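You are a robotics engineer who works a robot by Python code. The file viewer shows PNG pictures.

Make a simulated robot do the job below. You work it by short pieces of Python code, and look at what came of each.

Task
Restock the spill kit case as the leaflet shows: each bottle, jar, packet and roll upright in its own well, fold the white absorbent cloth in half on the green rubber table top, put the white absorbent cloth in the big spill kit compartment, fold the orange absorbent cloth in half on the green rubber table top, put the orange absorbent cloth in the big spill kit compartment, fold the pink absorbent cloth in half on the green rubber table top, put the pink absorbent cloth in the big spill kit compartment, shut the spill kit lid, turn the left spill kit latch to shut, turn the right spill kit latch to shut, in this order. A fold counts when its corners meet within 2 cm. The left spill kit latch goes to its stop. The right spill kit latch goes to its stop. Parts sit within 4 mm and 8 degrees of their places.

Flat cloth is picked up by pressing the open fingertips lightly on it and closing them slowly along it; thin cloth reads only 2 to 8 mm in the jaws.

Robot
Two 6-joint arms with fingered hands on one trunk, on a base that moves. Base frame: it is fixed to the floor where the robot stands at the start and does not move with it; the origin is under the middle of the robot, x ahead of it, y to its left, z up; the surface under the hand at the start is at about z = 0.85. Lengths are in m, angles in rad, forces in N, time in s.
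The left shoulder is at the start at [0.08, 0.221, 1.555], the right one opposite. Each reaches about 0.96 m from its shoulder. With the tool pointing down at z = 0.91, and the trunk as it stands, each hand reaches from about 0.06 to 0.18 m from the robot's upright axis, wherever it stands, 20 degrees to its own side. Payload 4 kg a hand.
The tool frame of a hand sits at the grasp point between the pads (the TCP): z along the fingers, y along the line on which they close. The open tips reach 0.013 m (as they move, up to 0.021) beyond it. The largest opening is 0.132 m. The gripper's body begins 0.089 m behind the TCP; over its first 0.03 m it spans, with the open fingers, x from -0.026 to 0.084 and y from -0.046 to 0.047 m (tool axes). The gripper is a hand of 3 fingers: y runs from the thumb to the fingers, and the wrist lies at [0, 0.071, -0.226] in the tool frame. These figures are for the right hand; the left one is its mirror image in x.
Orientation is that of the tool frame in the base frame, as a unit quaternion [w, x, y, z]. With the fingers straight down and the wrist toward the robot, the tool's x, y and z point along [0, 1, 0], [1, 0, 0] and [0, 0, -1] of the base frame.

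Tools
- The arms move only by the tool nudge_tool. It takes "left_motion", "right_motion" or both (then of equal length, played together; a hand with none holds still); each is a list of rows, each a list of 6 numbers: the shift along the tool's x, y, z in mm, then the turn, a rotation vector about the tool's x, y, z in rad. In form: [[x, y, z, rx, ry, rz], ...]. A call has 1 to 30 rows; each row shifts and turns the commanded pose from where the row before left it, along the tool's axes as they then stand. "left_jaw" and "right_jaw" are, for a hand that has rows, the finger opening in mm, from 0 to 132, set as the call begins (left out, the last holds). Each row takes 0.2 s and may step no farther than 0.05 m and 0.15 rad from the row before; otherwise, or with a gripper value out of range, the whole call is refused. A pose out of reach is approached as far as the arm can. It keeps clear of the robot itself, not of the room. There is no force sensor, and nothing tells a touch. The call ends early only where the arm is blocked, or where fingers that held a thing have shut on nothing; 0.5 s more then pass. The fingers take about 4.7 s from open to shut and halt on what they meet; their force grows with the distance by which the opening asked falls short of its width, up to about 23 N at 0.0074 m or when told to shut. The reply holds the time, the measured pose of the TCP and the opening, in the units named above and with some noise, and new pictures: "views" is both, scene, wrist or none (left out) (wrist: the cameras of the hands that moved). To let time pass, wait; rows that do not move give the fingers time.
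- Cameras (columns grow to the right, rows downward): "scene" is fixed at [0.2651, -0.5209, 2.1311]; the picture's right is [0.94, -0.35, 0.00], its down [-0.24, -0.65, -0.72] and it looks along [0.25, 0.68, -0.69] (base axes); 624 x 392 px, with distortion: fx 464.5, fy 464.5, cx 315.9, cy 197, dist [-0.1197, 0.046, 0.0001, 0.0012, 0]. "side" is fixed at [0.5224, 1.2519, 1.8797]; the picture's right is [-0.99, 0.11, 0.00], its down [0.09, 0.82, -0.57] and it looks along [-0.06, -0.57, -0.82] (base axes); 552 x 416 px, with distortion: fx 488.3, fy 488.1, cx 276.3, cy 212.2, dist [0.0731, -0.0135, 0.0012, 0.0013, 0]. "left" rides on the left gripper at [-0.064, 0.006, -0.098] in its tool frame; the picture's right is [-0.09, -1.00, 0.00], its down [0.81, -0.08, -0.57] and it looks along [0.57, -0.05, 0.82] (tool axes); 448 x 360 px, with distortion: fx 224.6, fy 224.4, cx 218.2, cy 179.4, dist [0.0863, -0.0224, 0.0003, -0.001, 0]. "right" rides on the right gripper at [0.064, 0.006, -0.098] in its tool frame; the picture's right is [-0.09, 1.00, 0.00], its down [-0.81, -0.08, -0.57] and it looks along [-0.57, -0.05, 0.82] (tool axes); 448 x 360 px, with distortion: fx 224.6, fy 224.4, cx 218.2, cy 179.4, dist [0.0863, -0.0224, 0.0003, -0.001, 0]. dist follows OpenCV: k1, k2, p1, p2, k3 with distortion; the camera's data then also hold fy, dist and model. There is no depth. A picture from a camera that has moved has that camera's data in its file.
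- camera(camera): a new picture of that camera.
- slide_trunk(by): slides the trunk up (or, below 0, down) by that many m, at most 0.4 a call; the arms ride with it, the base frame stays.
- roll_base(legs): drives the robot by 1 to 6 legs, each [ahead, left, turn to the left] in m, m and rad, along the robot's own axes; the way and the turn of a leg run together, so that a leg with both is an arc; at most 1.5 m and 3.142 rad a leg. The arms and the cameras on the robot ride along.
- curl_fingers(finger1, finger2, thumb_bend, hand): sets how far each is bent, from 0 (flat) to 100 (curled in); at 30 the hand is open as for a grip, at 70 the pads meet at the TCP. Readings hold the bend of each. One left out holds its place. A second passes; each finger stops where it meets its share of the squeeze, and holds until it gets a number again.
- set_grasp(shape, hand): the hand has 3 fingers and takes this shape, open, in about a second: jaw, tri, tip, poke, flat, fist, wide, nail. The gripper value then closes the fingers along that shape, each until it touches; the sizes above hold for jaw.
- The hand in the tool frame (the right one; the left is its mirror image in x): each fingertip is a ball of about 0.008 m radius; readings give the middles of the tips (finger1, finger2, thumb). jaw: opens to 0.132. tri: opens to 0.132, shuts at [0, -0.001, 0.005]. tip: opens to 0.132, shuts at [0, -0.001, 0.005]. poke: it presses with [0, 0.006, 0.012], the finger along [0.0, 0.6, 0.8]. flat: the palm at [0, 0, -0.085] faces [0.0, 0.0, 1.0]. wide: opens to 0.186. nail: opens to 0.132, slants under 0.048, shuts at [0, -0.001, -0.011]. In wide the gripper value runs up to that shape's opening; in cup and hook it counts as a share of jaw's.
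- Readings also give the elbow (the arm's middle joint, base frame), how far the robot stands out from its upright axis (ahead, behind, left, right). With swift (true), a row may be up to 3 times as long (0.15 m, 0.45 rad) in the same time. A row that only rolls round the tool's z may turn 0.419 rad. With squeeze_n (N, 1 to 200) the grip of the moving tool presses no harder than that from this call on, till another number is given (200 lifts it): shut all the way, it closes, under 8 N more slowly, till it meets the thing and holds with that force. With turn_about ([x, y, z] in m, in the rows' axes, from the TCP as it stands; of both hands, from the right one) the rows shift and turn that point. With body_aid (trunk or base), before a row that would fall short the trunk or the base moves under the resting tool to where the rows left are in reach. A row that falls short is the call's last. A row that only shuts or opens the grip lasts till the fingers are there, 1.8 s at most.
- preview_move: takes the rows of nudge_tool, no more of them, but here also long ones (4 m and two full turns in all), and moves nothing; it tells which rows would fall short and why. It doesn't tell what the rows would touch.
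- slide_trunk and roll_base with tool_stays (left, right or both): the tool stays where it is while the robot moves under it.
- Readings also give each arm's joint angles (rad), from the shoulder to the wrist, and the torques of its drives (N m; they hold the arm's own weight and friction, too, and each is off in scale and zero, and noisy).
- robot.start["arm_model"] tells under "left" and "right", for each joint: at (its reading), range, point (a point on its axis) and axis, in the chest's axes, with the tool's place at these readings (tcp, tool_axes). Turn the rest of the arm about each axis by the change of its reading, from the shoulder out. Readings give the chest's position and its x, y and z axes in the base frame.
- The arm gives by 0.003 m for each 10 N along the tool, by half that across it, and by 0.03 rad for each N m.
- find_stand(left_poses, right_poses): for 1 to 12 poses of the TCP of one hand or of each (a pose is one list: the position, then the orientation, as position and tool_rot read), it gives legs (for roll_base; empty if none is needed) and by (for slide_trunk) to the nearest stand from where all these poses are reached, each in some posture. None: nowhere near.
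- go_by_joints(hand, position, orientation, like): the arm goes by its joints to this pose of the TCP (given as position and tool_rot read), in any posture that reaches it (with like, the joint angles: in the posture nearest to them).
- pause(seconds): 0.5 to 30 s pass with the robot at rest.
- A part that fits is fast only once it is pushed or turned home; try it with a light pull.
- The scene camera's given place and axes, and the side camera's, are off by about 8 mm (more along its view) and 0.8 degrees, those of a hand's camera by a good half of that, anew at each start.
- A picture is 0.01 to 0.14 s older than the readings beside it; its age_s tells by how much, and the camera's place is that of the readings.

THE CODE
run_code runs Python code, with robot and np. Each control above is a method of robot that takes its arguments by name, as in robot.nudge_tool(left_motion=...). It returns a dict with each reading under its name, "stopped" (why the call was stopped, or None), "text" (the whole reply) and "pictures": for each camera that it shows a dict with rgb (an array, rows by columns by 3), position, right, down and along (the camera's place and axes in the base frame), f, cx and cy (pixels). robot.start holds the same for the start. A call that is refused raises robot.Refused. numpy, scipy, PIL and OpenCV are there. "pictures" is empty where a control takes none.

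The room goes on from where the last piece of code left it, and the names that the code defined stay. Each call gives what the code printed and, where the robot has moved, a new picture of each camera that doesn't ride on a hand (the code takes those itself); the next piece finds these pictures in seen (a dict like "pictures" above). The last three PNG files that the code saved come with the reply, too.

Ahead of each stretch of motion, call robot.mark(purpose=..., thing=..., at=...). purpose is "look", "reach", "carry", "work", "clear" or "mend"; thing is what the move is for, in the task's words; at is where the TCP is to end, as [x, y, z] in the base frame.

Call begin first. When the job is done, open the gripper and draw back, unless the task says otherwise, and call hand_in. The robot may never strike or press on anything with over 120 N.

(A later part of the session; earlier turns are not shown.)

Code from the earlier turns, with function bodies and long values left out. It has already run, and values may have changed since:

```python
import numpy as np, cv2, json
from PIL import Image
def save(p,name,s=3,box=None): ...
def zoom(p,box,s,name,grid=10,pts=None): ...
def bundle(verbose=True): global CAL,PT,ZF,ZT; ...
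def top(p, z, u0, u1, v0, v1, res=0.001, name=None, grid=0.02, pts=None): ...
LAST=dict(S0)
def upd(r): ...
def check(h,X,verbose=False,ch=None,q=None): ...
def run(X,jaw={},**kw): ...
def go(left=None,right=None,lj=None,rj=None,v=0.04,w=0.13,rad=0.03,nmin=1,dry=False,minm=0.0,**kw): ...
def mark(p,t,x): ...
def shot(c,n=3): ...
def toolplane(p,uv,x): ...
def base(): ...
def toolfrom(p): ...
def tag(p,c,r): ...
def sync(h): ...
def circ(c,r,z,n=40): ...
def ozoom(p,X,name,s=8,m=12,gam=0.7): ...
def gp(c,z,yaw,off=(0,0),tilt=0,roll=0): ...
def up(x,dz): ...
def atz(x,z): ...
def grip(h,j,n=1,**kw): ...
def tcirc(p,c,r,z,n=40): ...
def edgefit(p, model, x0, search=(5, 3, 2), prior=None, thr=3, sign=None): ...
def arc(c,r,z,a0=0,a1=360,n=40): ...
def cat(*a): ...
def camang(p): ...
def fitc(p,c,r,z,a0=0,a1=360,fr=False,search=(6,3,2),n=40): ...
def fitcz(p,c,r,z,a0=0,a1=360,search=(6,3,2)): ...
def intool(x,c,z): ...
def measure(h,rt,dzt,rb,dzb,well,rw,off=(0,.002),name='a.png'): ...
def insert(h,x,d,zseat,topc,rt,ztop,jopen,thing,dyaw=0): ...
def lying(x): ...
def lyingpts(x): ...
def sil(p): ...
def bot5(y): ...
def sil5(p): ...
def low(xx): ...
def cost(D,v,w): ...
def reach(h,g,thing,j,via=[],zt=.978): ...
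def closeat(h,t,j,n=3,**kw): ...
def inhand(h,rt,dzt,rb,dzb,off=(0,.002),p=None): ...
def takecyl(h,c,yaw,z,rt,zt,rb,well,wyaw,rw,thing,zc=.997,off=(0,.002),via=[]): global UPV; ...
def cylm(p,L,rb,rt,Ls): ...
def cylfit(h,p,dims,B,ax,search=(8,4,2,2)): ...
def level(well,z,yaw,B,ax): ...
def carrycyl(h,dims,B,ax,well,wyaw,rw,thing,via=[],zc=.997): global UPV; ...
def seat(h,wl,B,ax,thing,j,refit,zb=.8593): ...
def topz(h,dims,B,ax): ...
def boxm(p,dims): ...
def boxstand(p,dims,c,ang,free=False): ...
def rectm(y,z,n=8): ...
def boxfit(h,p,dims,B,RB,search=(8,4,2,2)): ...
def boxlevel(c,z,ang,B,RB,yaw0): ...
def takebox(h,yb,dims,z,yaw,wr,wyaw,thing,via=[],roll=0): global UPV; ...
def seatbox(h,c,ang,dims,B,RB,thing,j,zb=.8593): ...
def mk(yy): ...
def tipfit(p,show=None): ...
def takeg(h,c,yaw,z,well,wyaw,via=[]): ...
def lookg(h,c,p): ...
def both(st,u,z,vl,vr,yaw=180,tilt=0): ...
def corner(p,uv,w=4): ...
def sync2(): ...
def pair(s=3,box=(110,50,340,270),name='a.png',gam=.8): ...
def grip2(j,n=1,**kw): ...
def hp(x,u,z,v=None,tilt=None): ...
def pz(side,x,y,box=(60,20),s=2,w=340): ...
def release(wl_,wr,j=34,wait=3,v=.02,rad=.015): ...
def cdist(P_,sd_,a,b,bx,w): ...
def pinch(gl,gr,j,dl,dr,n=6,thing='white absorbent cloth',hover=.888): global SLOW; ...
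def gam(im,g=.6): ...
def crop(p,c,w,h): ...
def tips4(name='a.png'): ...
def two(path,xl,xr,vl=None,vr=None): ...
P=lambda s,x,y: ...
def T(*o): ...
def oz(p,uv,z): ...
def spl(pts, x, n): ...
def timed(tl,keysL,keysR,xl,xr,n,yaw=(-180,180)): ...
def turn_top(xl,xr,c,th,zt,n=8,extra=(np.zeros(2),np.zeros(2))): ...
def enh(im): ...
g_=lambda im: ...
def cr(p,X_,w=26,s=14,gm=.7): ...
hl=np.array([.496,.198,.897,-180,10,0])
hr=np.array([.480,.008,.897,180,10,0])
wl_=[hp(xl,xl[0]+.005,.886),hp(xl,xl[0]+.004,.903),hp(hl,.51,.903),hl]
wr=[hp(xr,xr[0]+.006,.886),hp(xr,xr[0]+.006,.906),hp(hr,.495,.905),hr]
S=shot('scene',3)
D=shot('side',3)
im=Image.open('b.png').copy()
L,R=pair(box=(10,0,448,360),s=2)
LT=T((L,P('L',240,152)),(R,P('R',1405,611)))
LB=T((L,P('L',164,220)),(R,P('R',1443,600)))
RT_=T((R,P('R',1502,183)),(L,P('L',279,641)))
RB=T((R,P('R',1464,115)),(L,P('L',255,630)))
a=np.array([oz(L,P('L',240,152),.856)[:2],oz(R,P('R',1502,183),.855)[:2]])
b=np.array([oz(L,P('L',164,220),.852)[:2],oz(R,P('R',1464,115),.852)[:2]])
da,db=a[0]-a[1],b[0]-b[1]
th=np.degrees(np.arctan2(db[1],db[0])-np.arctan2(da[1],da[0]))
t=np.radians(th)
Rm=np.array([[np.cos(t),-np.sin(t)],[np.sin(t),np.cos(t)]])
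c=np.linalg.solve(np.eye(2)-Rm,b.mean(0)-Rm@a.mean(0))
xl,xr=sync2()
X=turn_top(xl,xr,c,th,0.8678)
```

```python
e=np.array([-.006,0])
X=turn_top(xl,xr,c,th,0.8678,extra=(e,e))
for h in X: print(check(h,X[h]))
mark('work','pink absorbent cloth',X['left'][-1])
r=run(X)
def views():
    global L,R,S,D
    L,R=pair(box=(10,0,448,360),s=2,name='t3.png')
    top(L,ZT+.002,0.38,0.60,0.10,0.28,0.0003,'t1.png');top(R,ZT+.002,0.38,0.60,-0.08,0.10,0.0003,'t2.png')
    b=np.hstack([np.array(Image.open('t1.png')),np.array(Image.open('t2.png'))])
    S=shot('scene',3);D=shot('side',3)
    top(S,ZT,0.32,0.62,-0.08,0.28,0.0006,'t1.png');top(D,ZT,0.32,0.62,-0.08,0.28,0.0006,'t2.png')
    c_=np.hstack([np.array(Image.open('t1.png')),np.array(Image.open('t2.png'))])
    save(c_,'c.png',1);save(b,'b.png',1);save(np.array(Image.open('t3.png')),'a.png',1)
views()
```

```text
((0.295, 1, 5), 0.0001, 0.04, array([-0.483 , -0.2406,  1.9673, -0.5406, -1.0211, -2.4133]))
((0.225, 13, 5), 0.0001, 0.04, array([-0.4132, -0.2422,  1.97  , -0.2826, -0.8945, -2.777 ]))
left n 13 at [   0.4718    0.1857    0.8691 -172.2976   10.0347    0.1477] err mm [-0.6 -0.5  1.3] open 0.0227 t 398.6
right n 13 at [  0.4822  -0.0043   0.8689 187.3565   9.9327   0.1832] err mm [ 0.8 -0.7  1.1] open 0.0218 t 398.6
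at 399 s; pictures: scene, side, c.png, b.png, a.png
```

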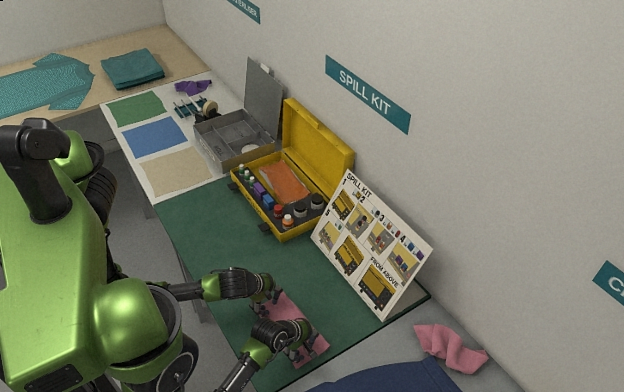

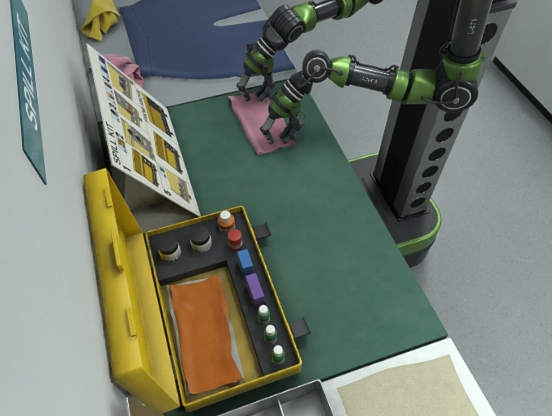

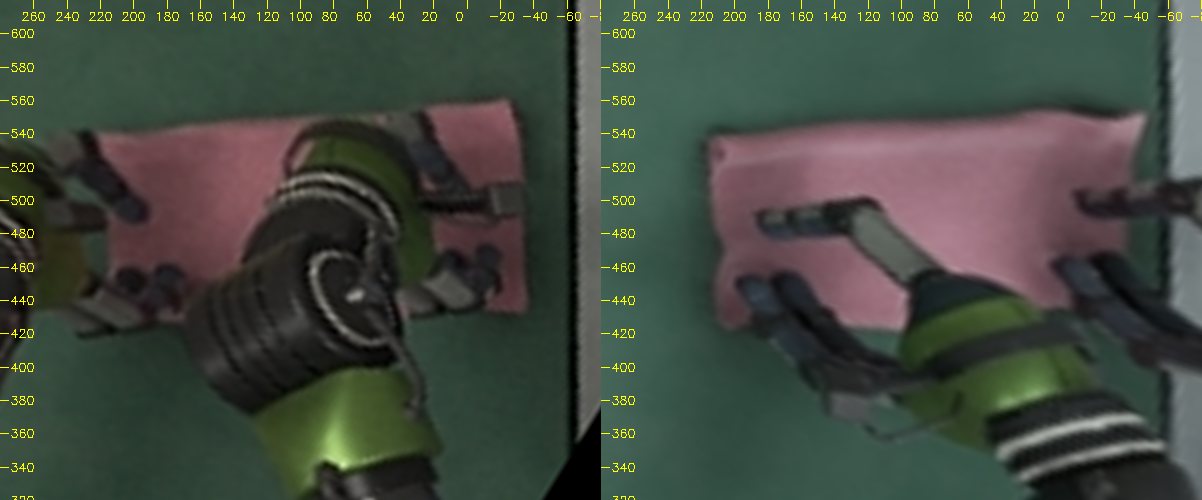

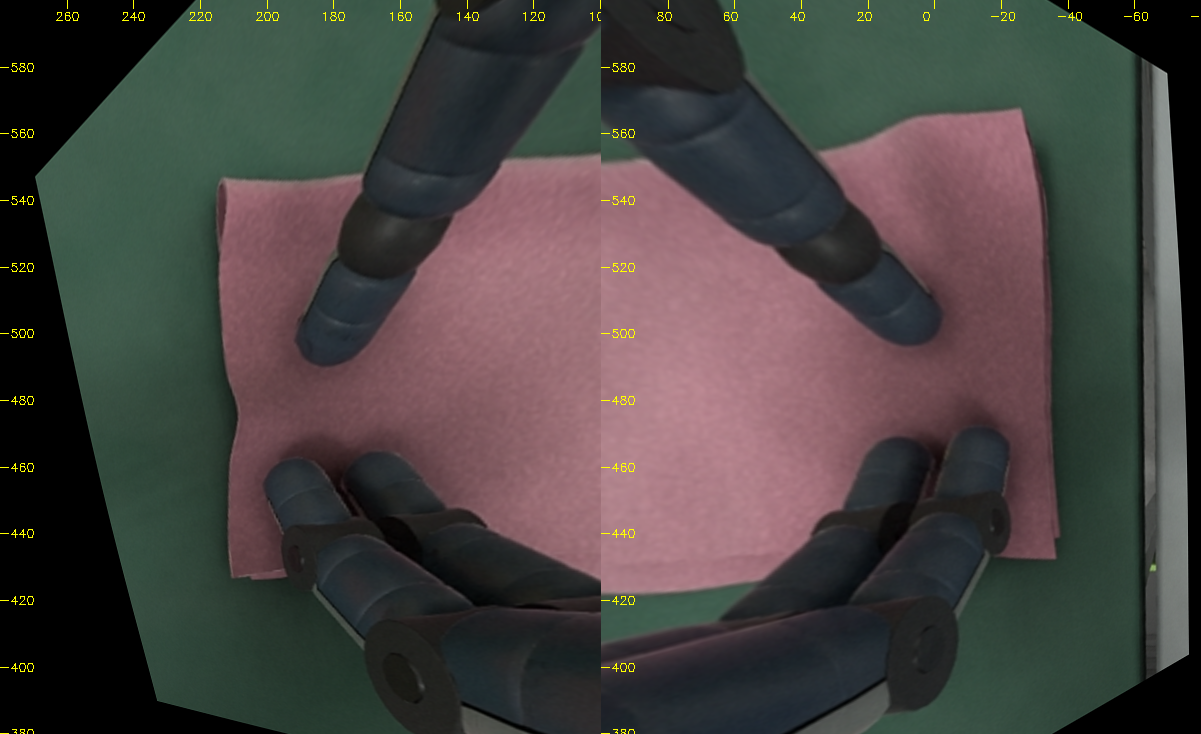

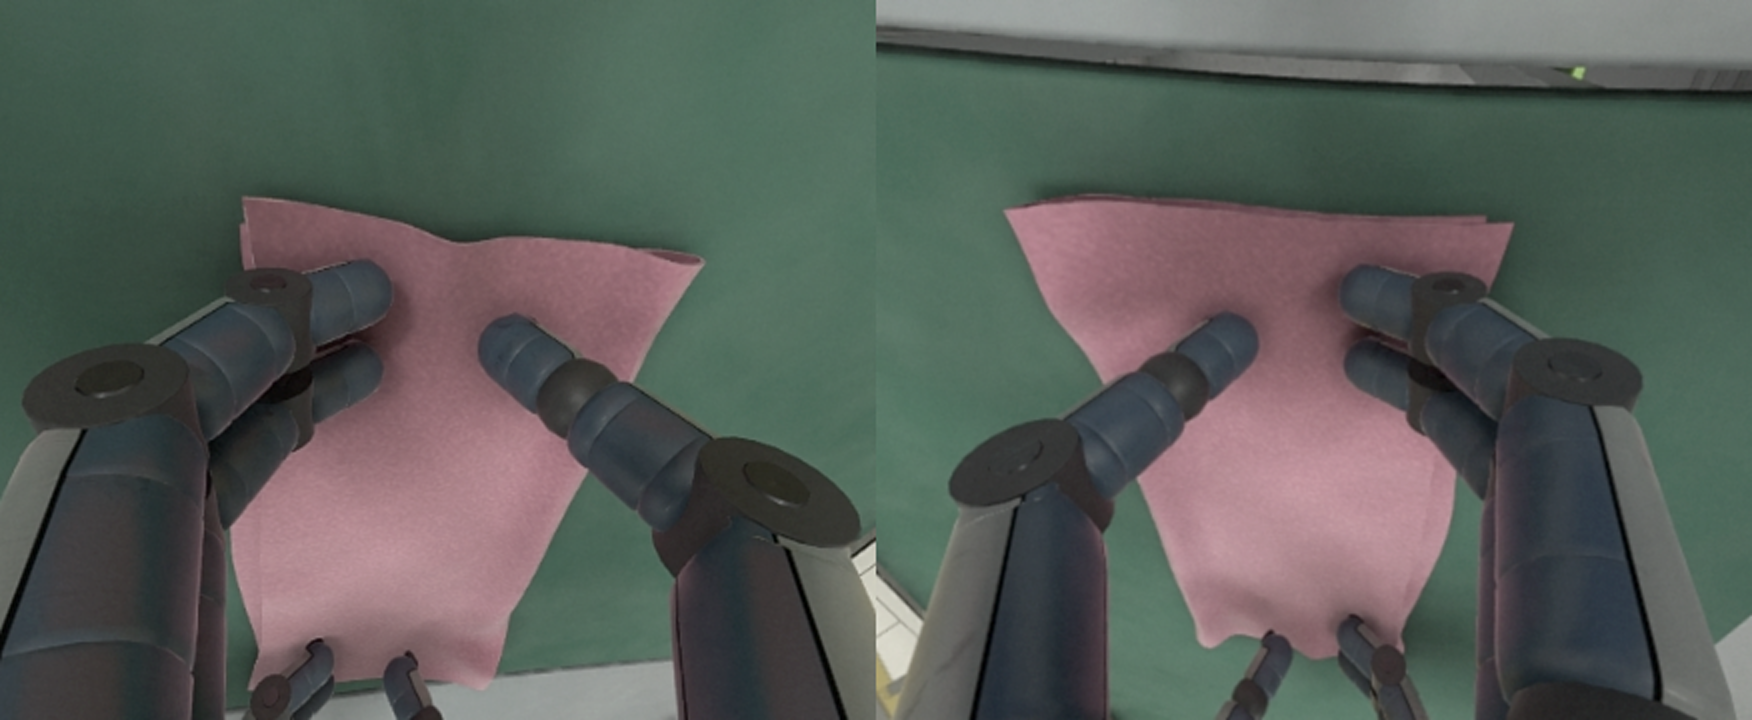

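```python
xl,xr=sync2();SLOW=None
hl=np.array([.540,.190,.900,-178,2,0]);hr=np.array([.549,-.008,.900,182,2,0])
mark('reach','pink absorbent cloth',hl)
go(left=[atz(xl,.897),hl],right=[atz(xr,.897),hr],v=.014,rad=.012)
views()
```

```text
left n 9 at [   0.5396    0.1899    0.8989 -177.808     2.1314   -0.0502] err mm [-0.4 -0.1 -1.1] open 0.023 t 400.9
right n 9 at [  0.5499  -0.0084   0.8985 182.3587   2.0889   0.2743] err mm [ 0.9 -0.4 -1.5] open 0.0208 t 400.9
at 401 s; pictures: scene, side, c.png, b.png, a.png
```

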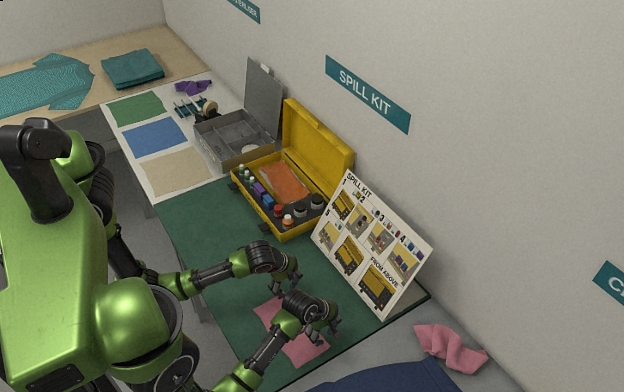

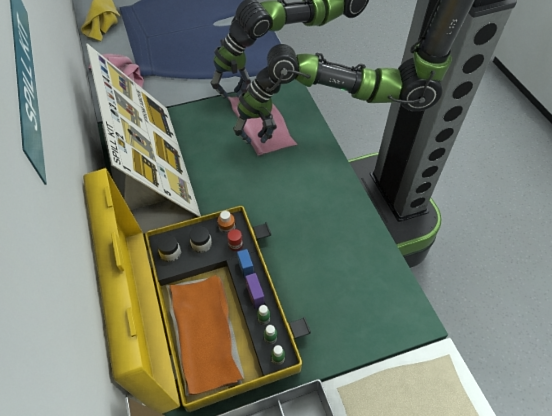

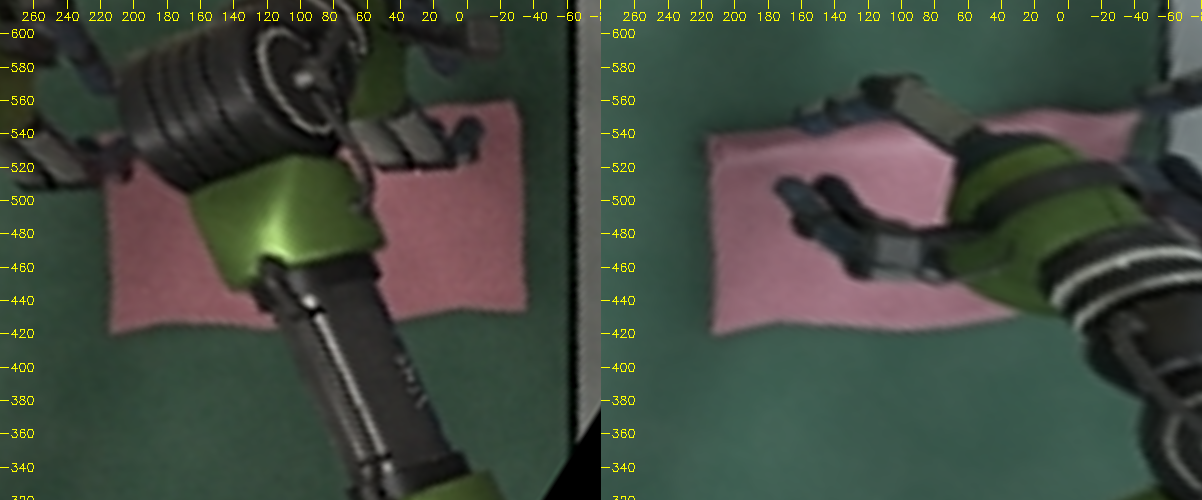

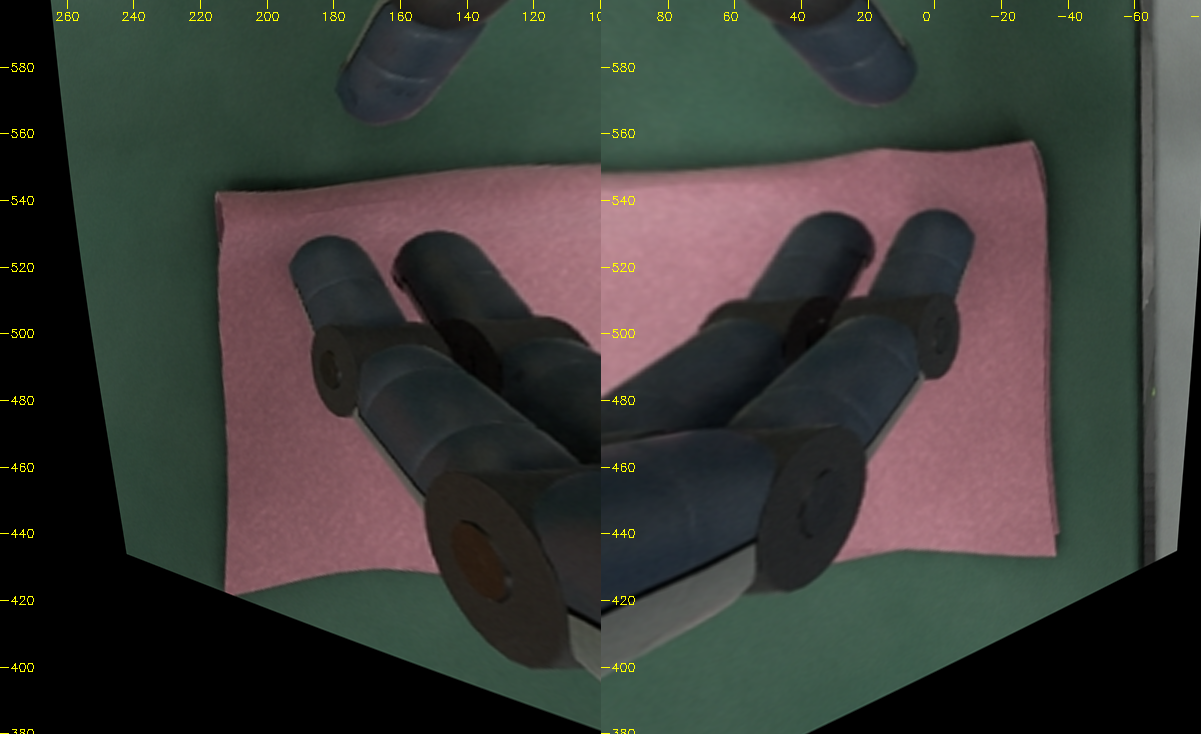

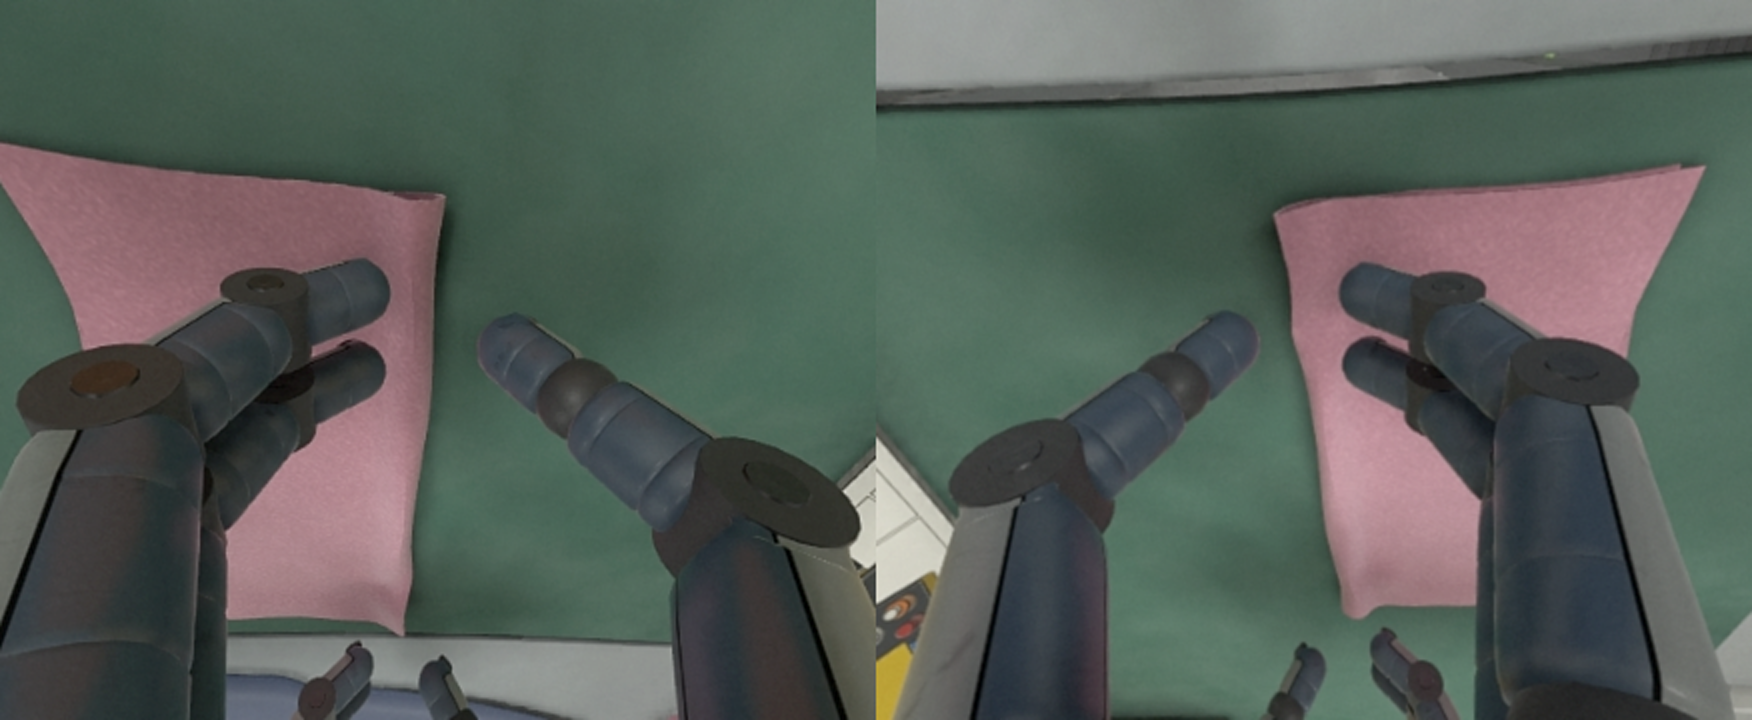

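```python
upd(robot.pause(seconds=1.0))
L=shot('left',4);R=shot('right',4);D=shot('side',4);S=shot('scene',4)
print('noseL',T((L,P('L',445,196)),(R,P('R',1356,618))),'noseR',T((R,P('R',1274,213)),(L,P('L',404,635))))
def crop(p,box,s,gm=.8):
    im=p['rgb'][box[1]:box[3],box[0]:box[2]].astype(float)
    im=(im-im.min())/(im.max()-im.min())
    return cv2.resize((255*im**gm).astype(np.uint8),None,fx=s,fy=s,interpolation=cv2.INTER_CUBIC)
save(np.hstack([crop(L,(180,80,250,130),12),crop(R,(185,85,255,135),12)]),'a.png',1)
save(np.hstack([crop(R,(215,285,285,335),12),crop(L,(165,285,235,335),12)]),'b.png',1)
zoom(D,(240,130,310,165),20,'c.png')
```

```text
noseL (array([0.5363, 0.2168, 0.8615]), [5.0, 5.0]) noseR (array([ 0.5575, -0.0324,  0.8629]), [0.9, 0.9])
at 402 s; pictures: scene, side, a.png, b.png, c.png
```

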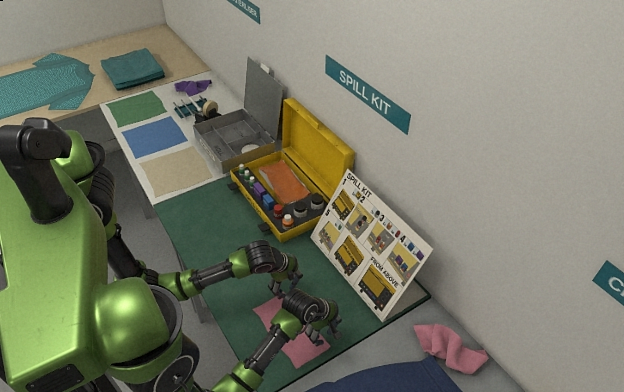

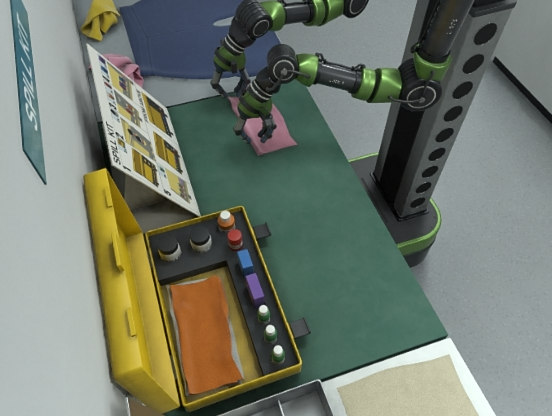

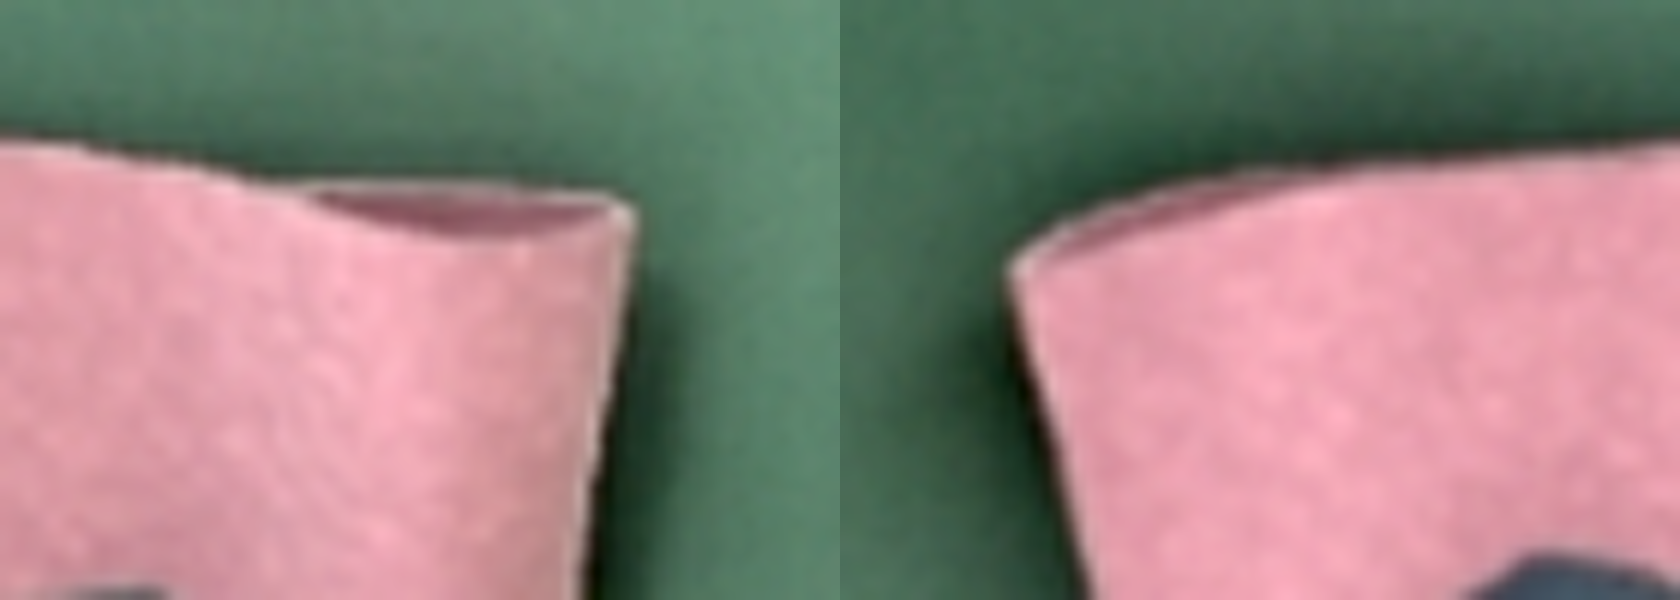

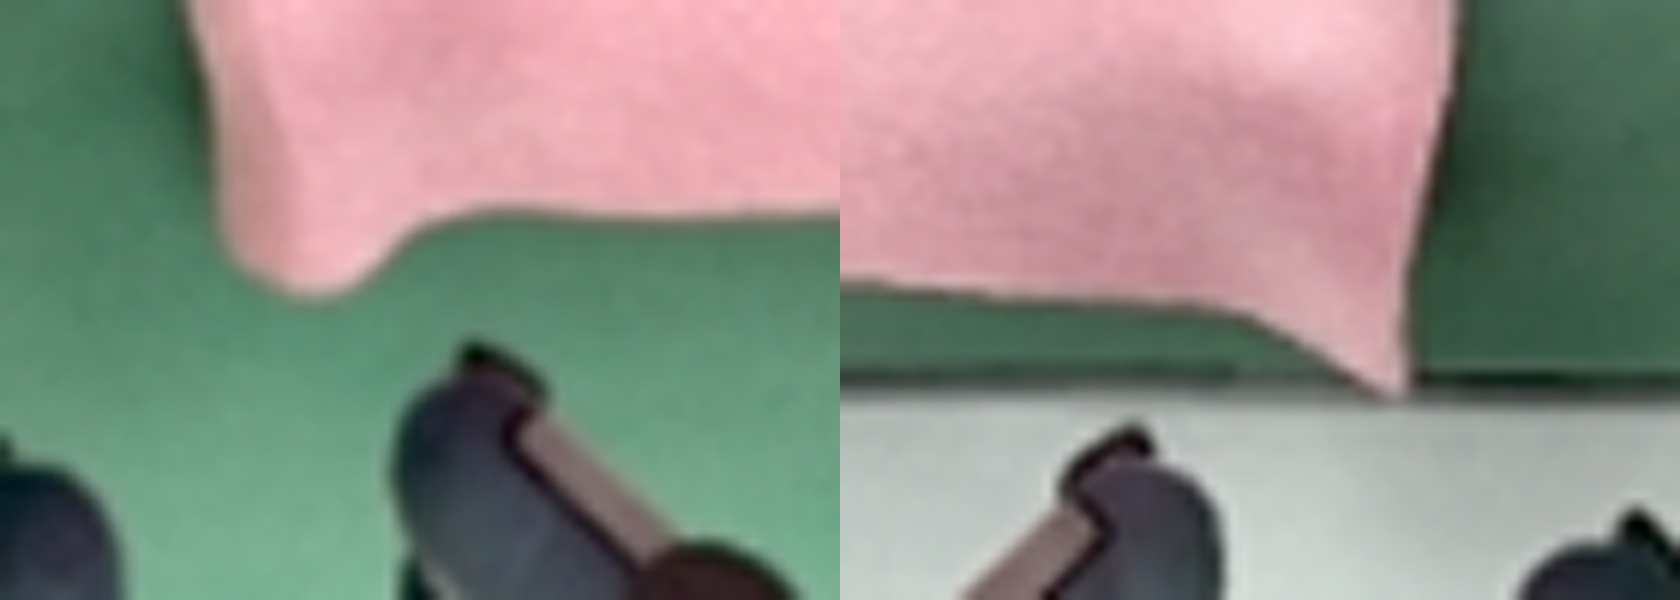

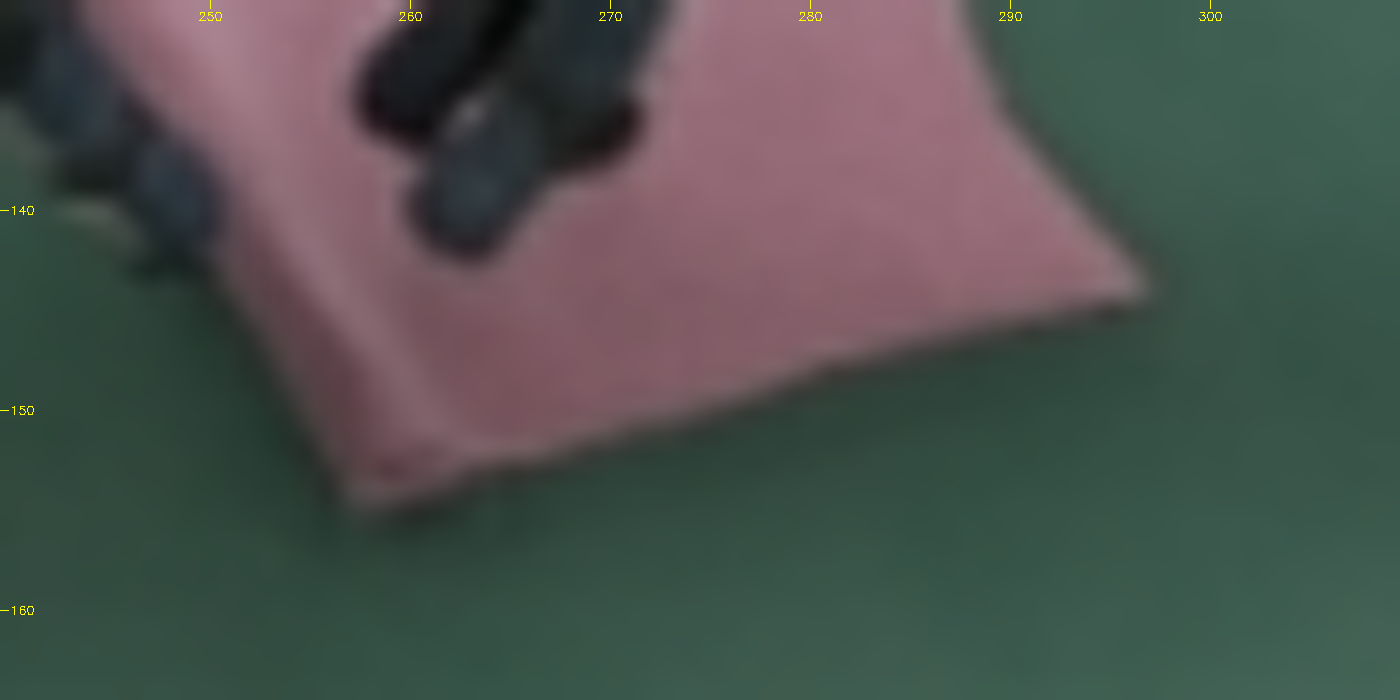

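```python
gl=np.array([.545,.191,.8645,-177.5,.7,0]);gr=np.array([.554,-.009,.8645,182.5,.7,0])
L,R=pinch(gl,gr,22,-.003,-.003,n=3,thing='pink absorbent cloth')
L,R=pair(box=(10,0,448,360),s=2)
L2,R2=pair(box=(160,90,300,230),s=6,name='b.png',gam=.7)
```

```text
left n 5 at [   0.5446    0.1901    0.8659 -177.4861    0.6639   -0.0754] err mm [-0.4 -0.9  1.4] open 0.023 t 403.4
right n 5 at [  0.5548  -0.0095   0.8665 182.1932   0.8946   0.0344] err mm [ 0.8 -0.5  2. ] open 0.0211 t 403.4
[   0.5445    0.1906    0.8657 -177.4593    0.6901   -0.2198] [  0.5535  -0.009    0.8667 182.3178   0.8529  -0.0977]
left open 0.0 [[-0.0121, 0.0058, 0.0018], [0.0114, 0.0043, 0.0049], [-0.0005, -0.0001, 0.0012]] [72.0, 72.0, 72.0]
right open 0.0 [[0.0116, 0.0092, 0.0051], [-0.0118, 0.0067, 0.0049], [0.0003, -0.0033, 0.0037]] [70.0, 70.0, 70.0]
None 405.5 (array([   0.542 ,    0.19  ,    0.8649, -177.4805,    0.7296,   -0.0496]), array([  0.5502,  -0.009 ,   0.8662, 182.2909,   0.7917,  -0.0964]))
at 406 s; pictures: scene, side, c.png, a.png, b.png
```

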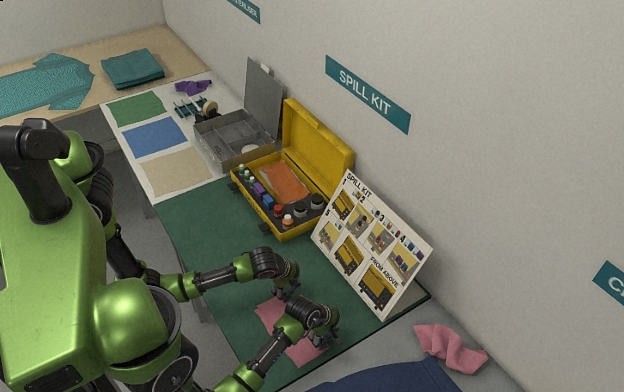

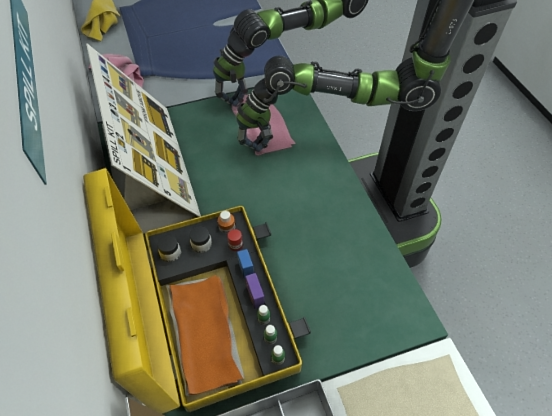

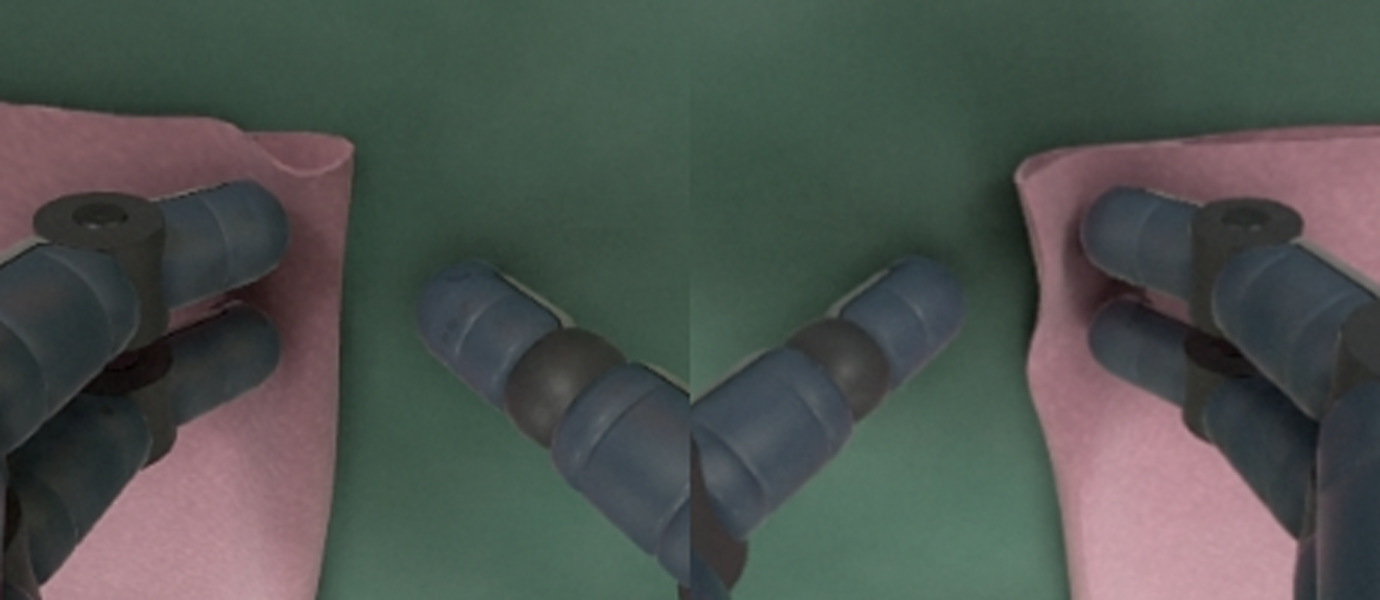

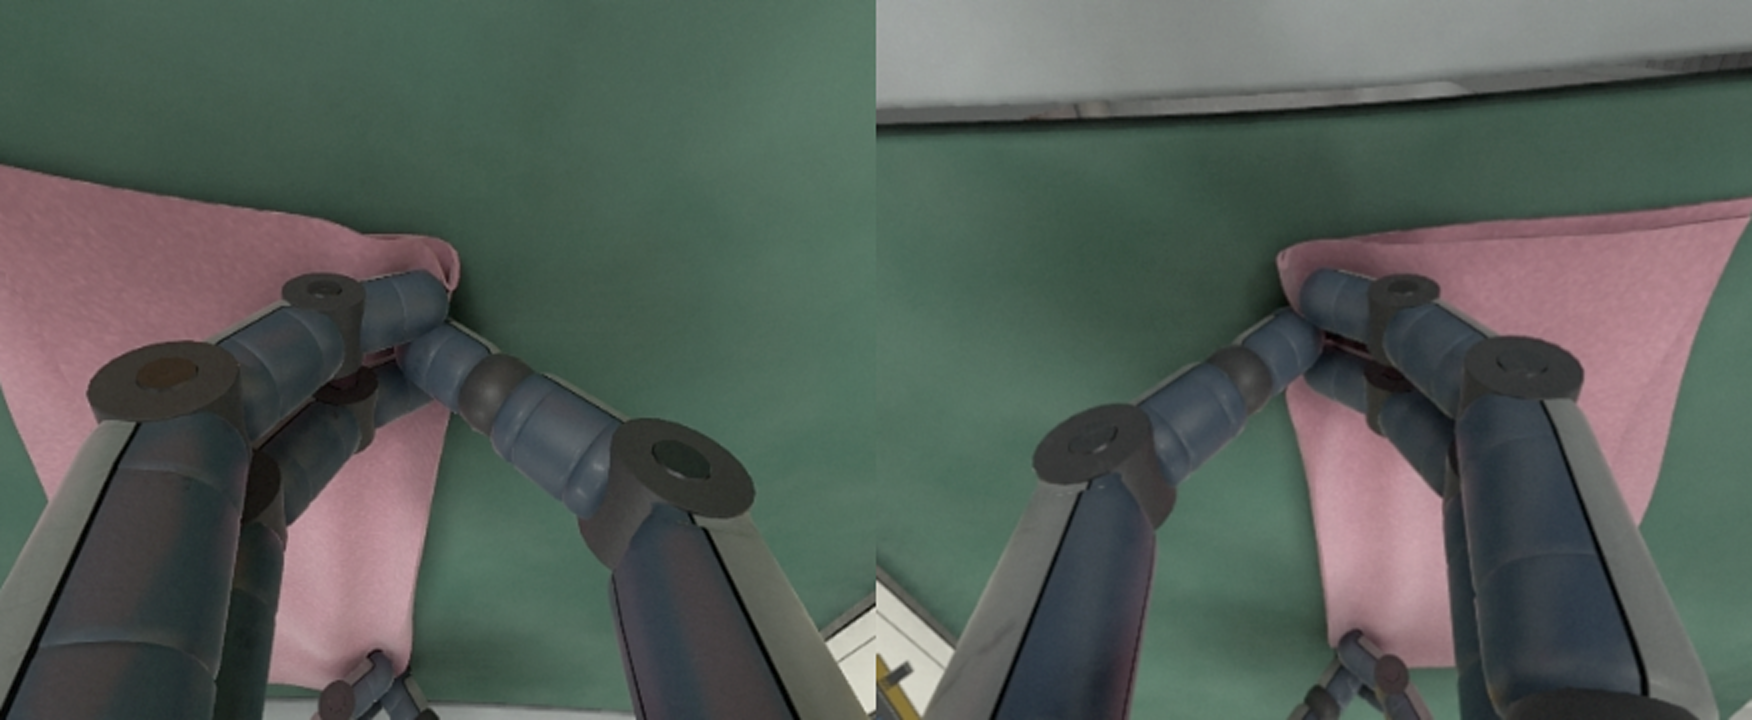

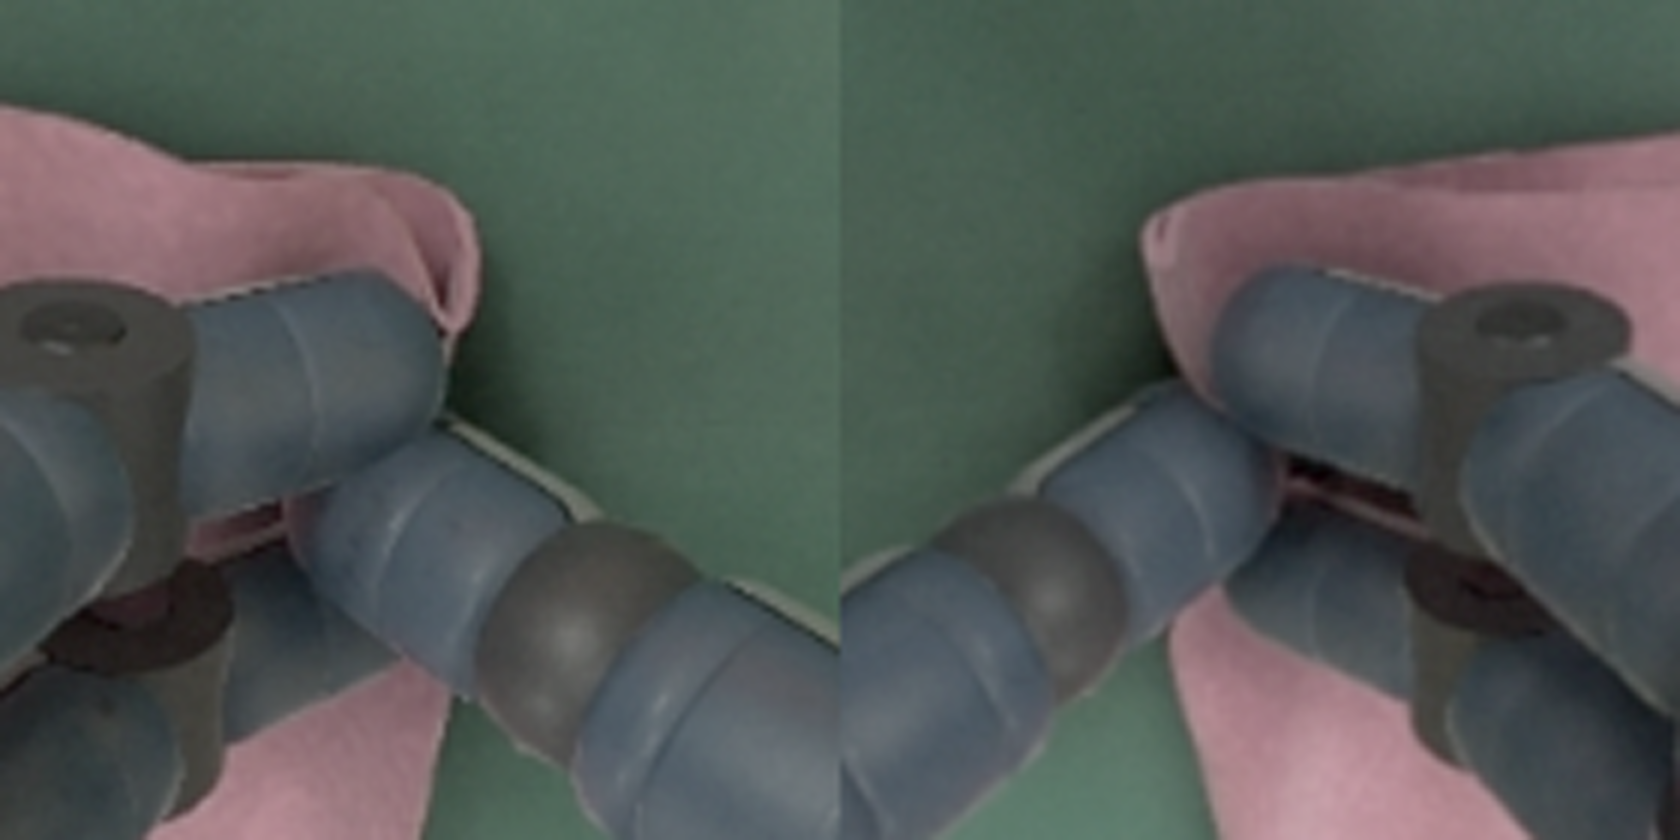

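```python
SLOW=None;xl,xr=sync2()
mark('carry','pink absorbent cloth',[.50,.19,1.085])
wl_=[hp(xl,xl[0]-.002,.886,v=.189)];wr=[hp(xr,xr[0]-.003,.886,v=-.008)]
r=go(left=wl_,right=wr,v=.006)
for h in('left','right'):print(h,'open',r[h+'_opening'],r[h+'_fingertips'],r[h+'_bend'])
L,R=pair(box=(10,0,448,360),s=2)
L2,R2=pair(box=(160,90,300,230),s=6,name='b.png',gam=.7)
D=shot('side',3);zoom(D,(210,70,320,170),9,'c.png')
```

```text
left n 5 at [   0.5398    0.1894    0.8846 -177.4861    0.6639   -0.0754] err mm [-0.2  0.4 -1.4] open 0.0 t 407.2
right n 5 at [  0.5492  -0.0086   0.8844 182.3539   0.8944   0.0356] err mm [ 2.1 -0.6 -1.6] open 0.0 t 407.2
left open 0.0 [[-0.0121, 0.0058, 0.0018], [0.0123, 0.0023, 0.0039], [-0.0001, 0.0008, 0.0007]] [72.0, 72.0, 72.0]
right open 0.0 [[0.0122, 0.0074, 0.0046], [-0.0121, 0.006, 0.0048], [0.0003, -0.0029, 0.0038]] [70.0, 71.0, 70.0]
at 407 s; pictures: scene, side, a.png, b.png, c.png
```

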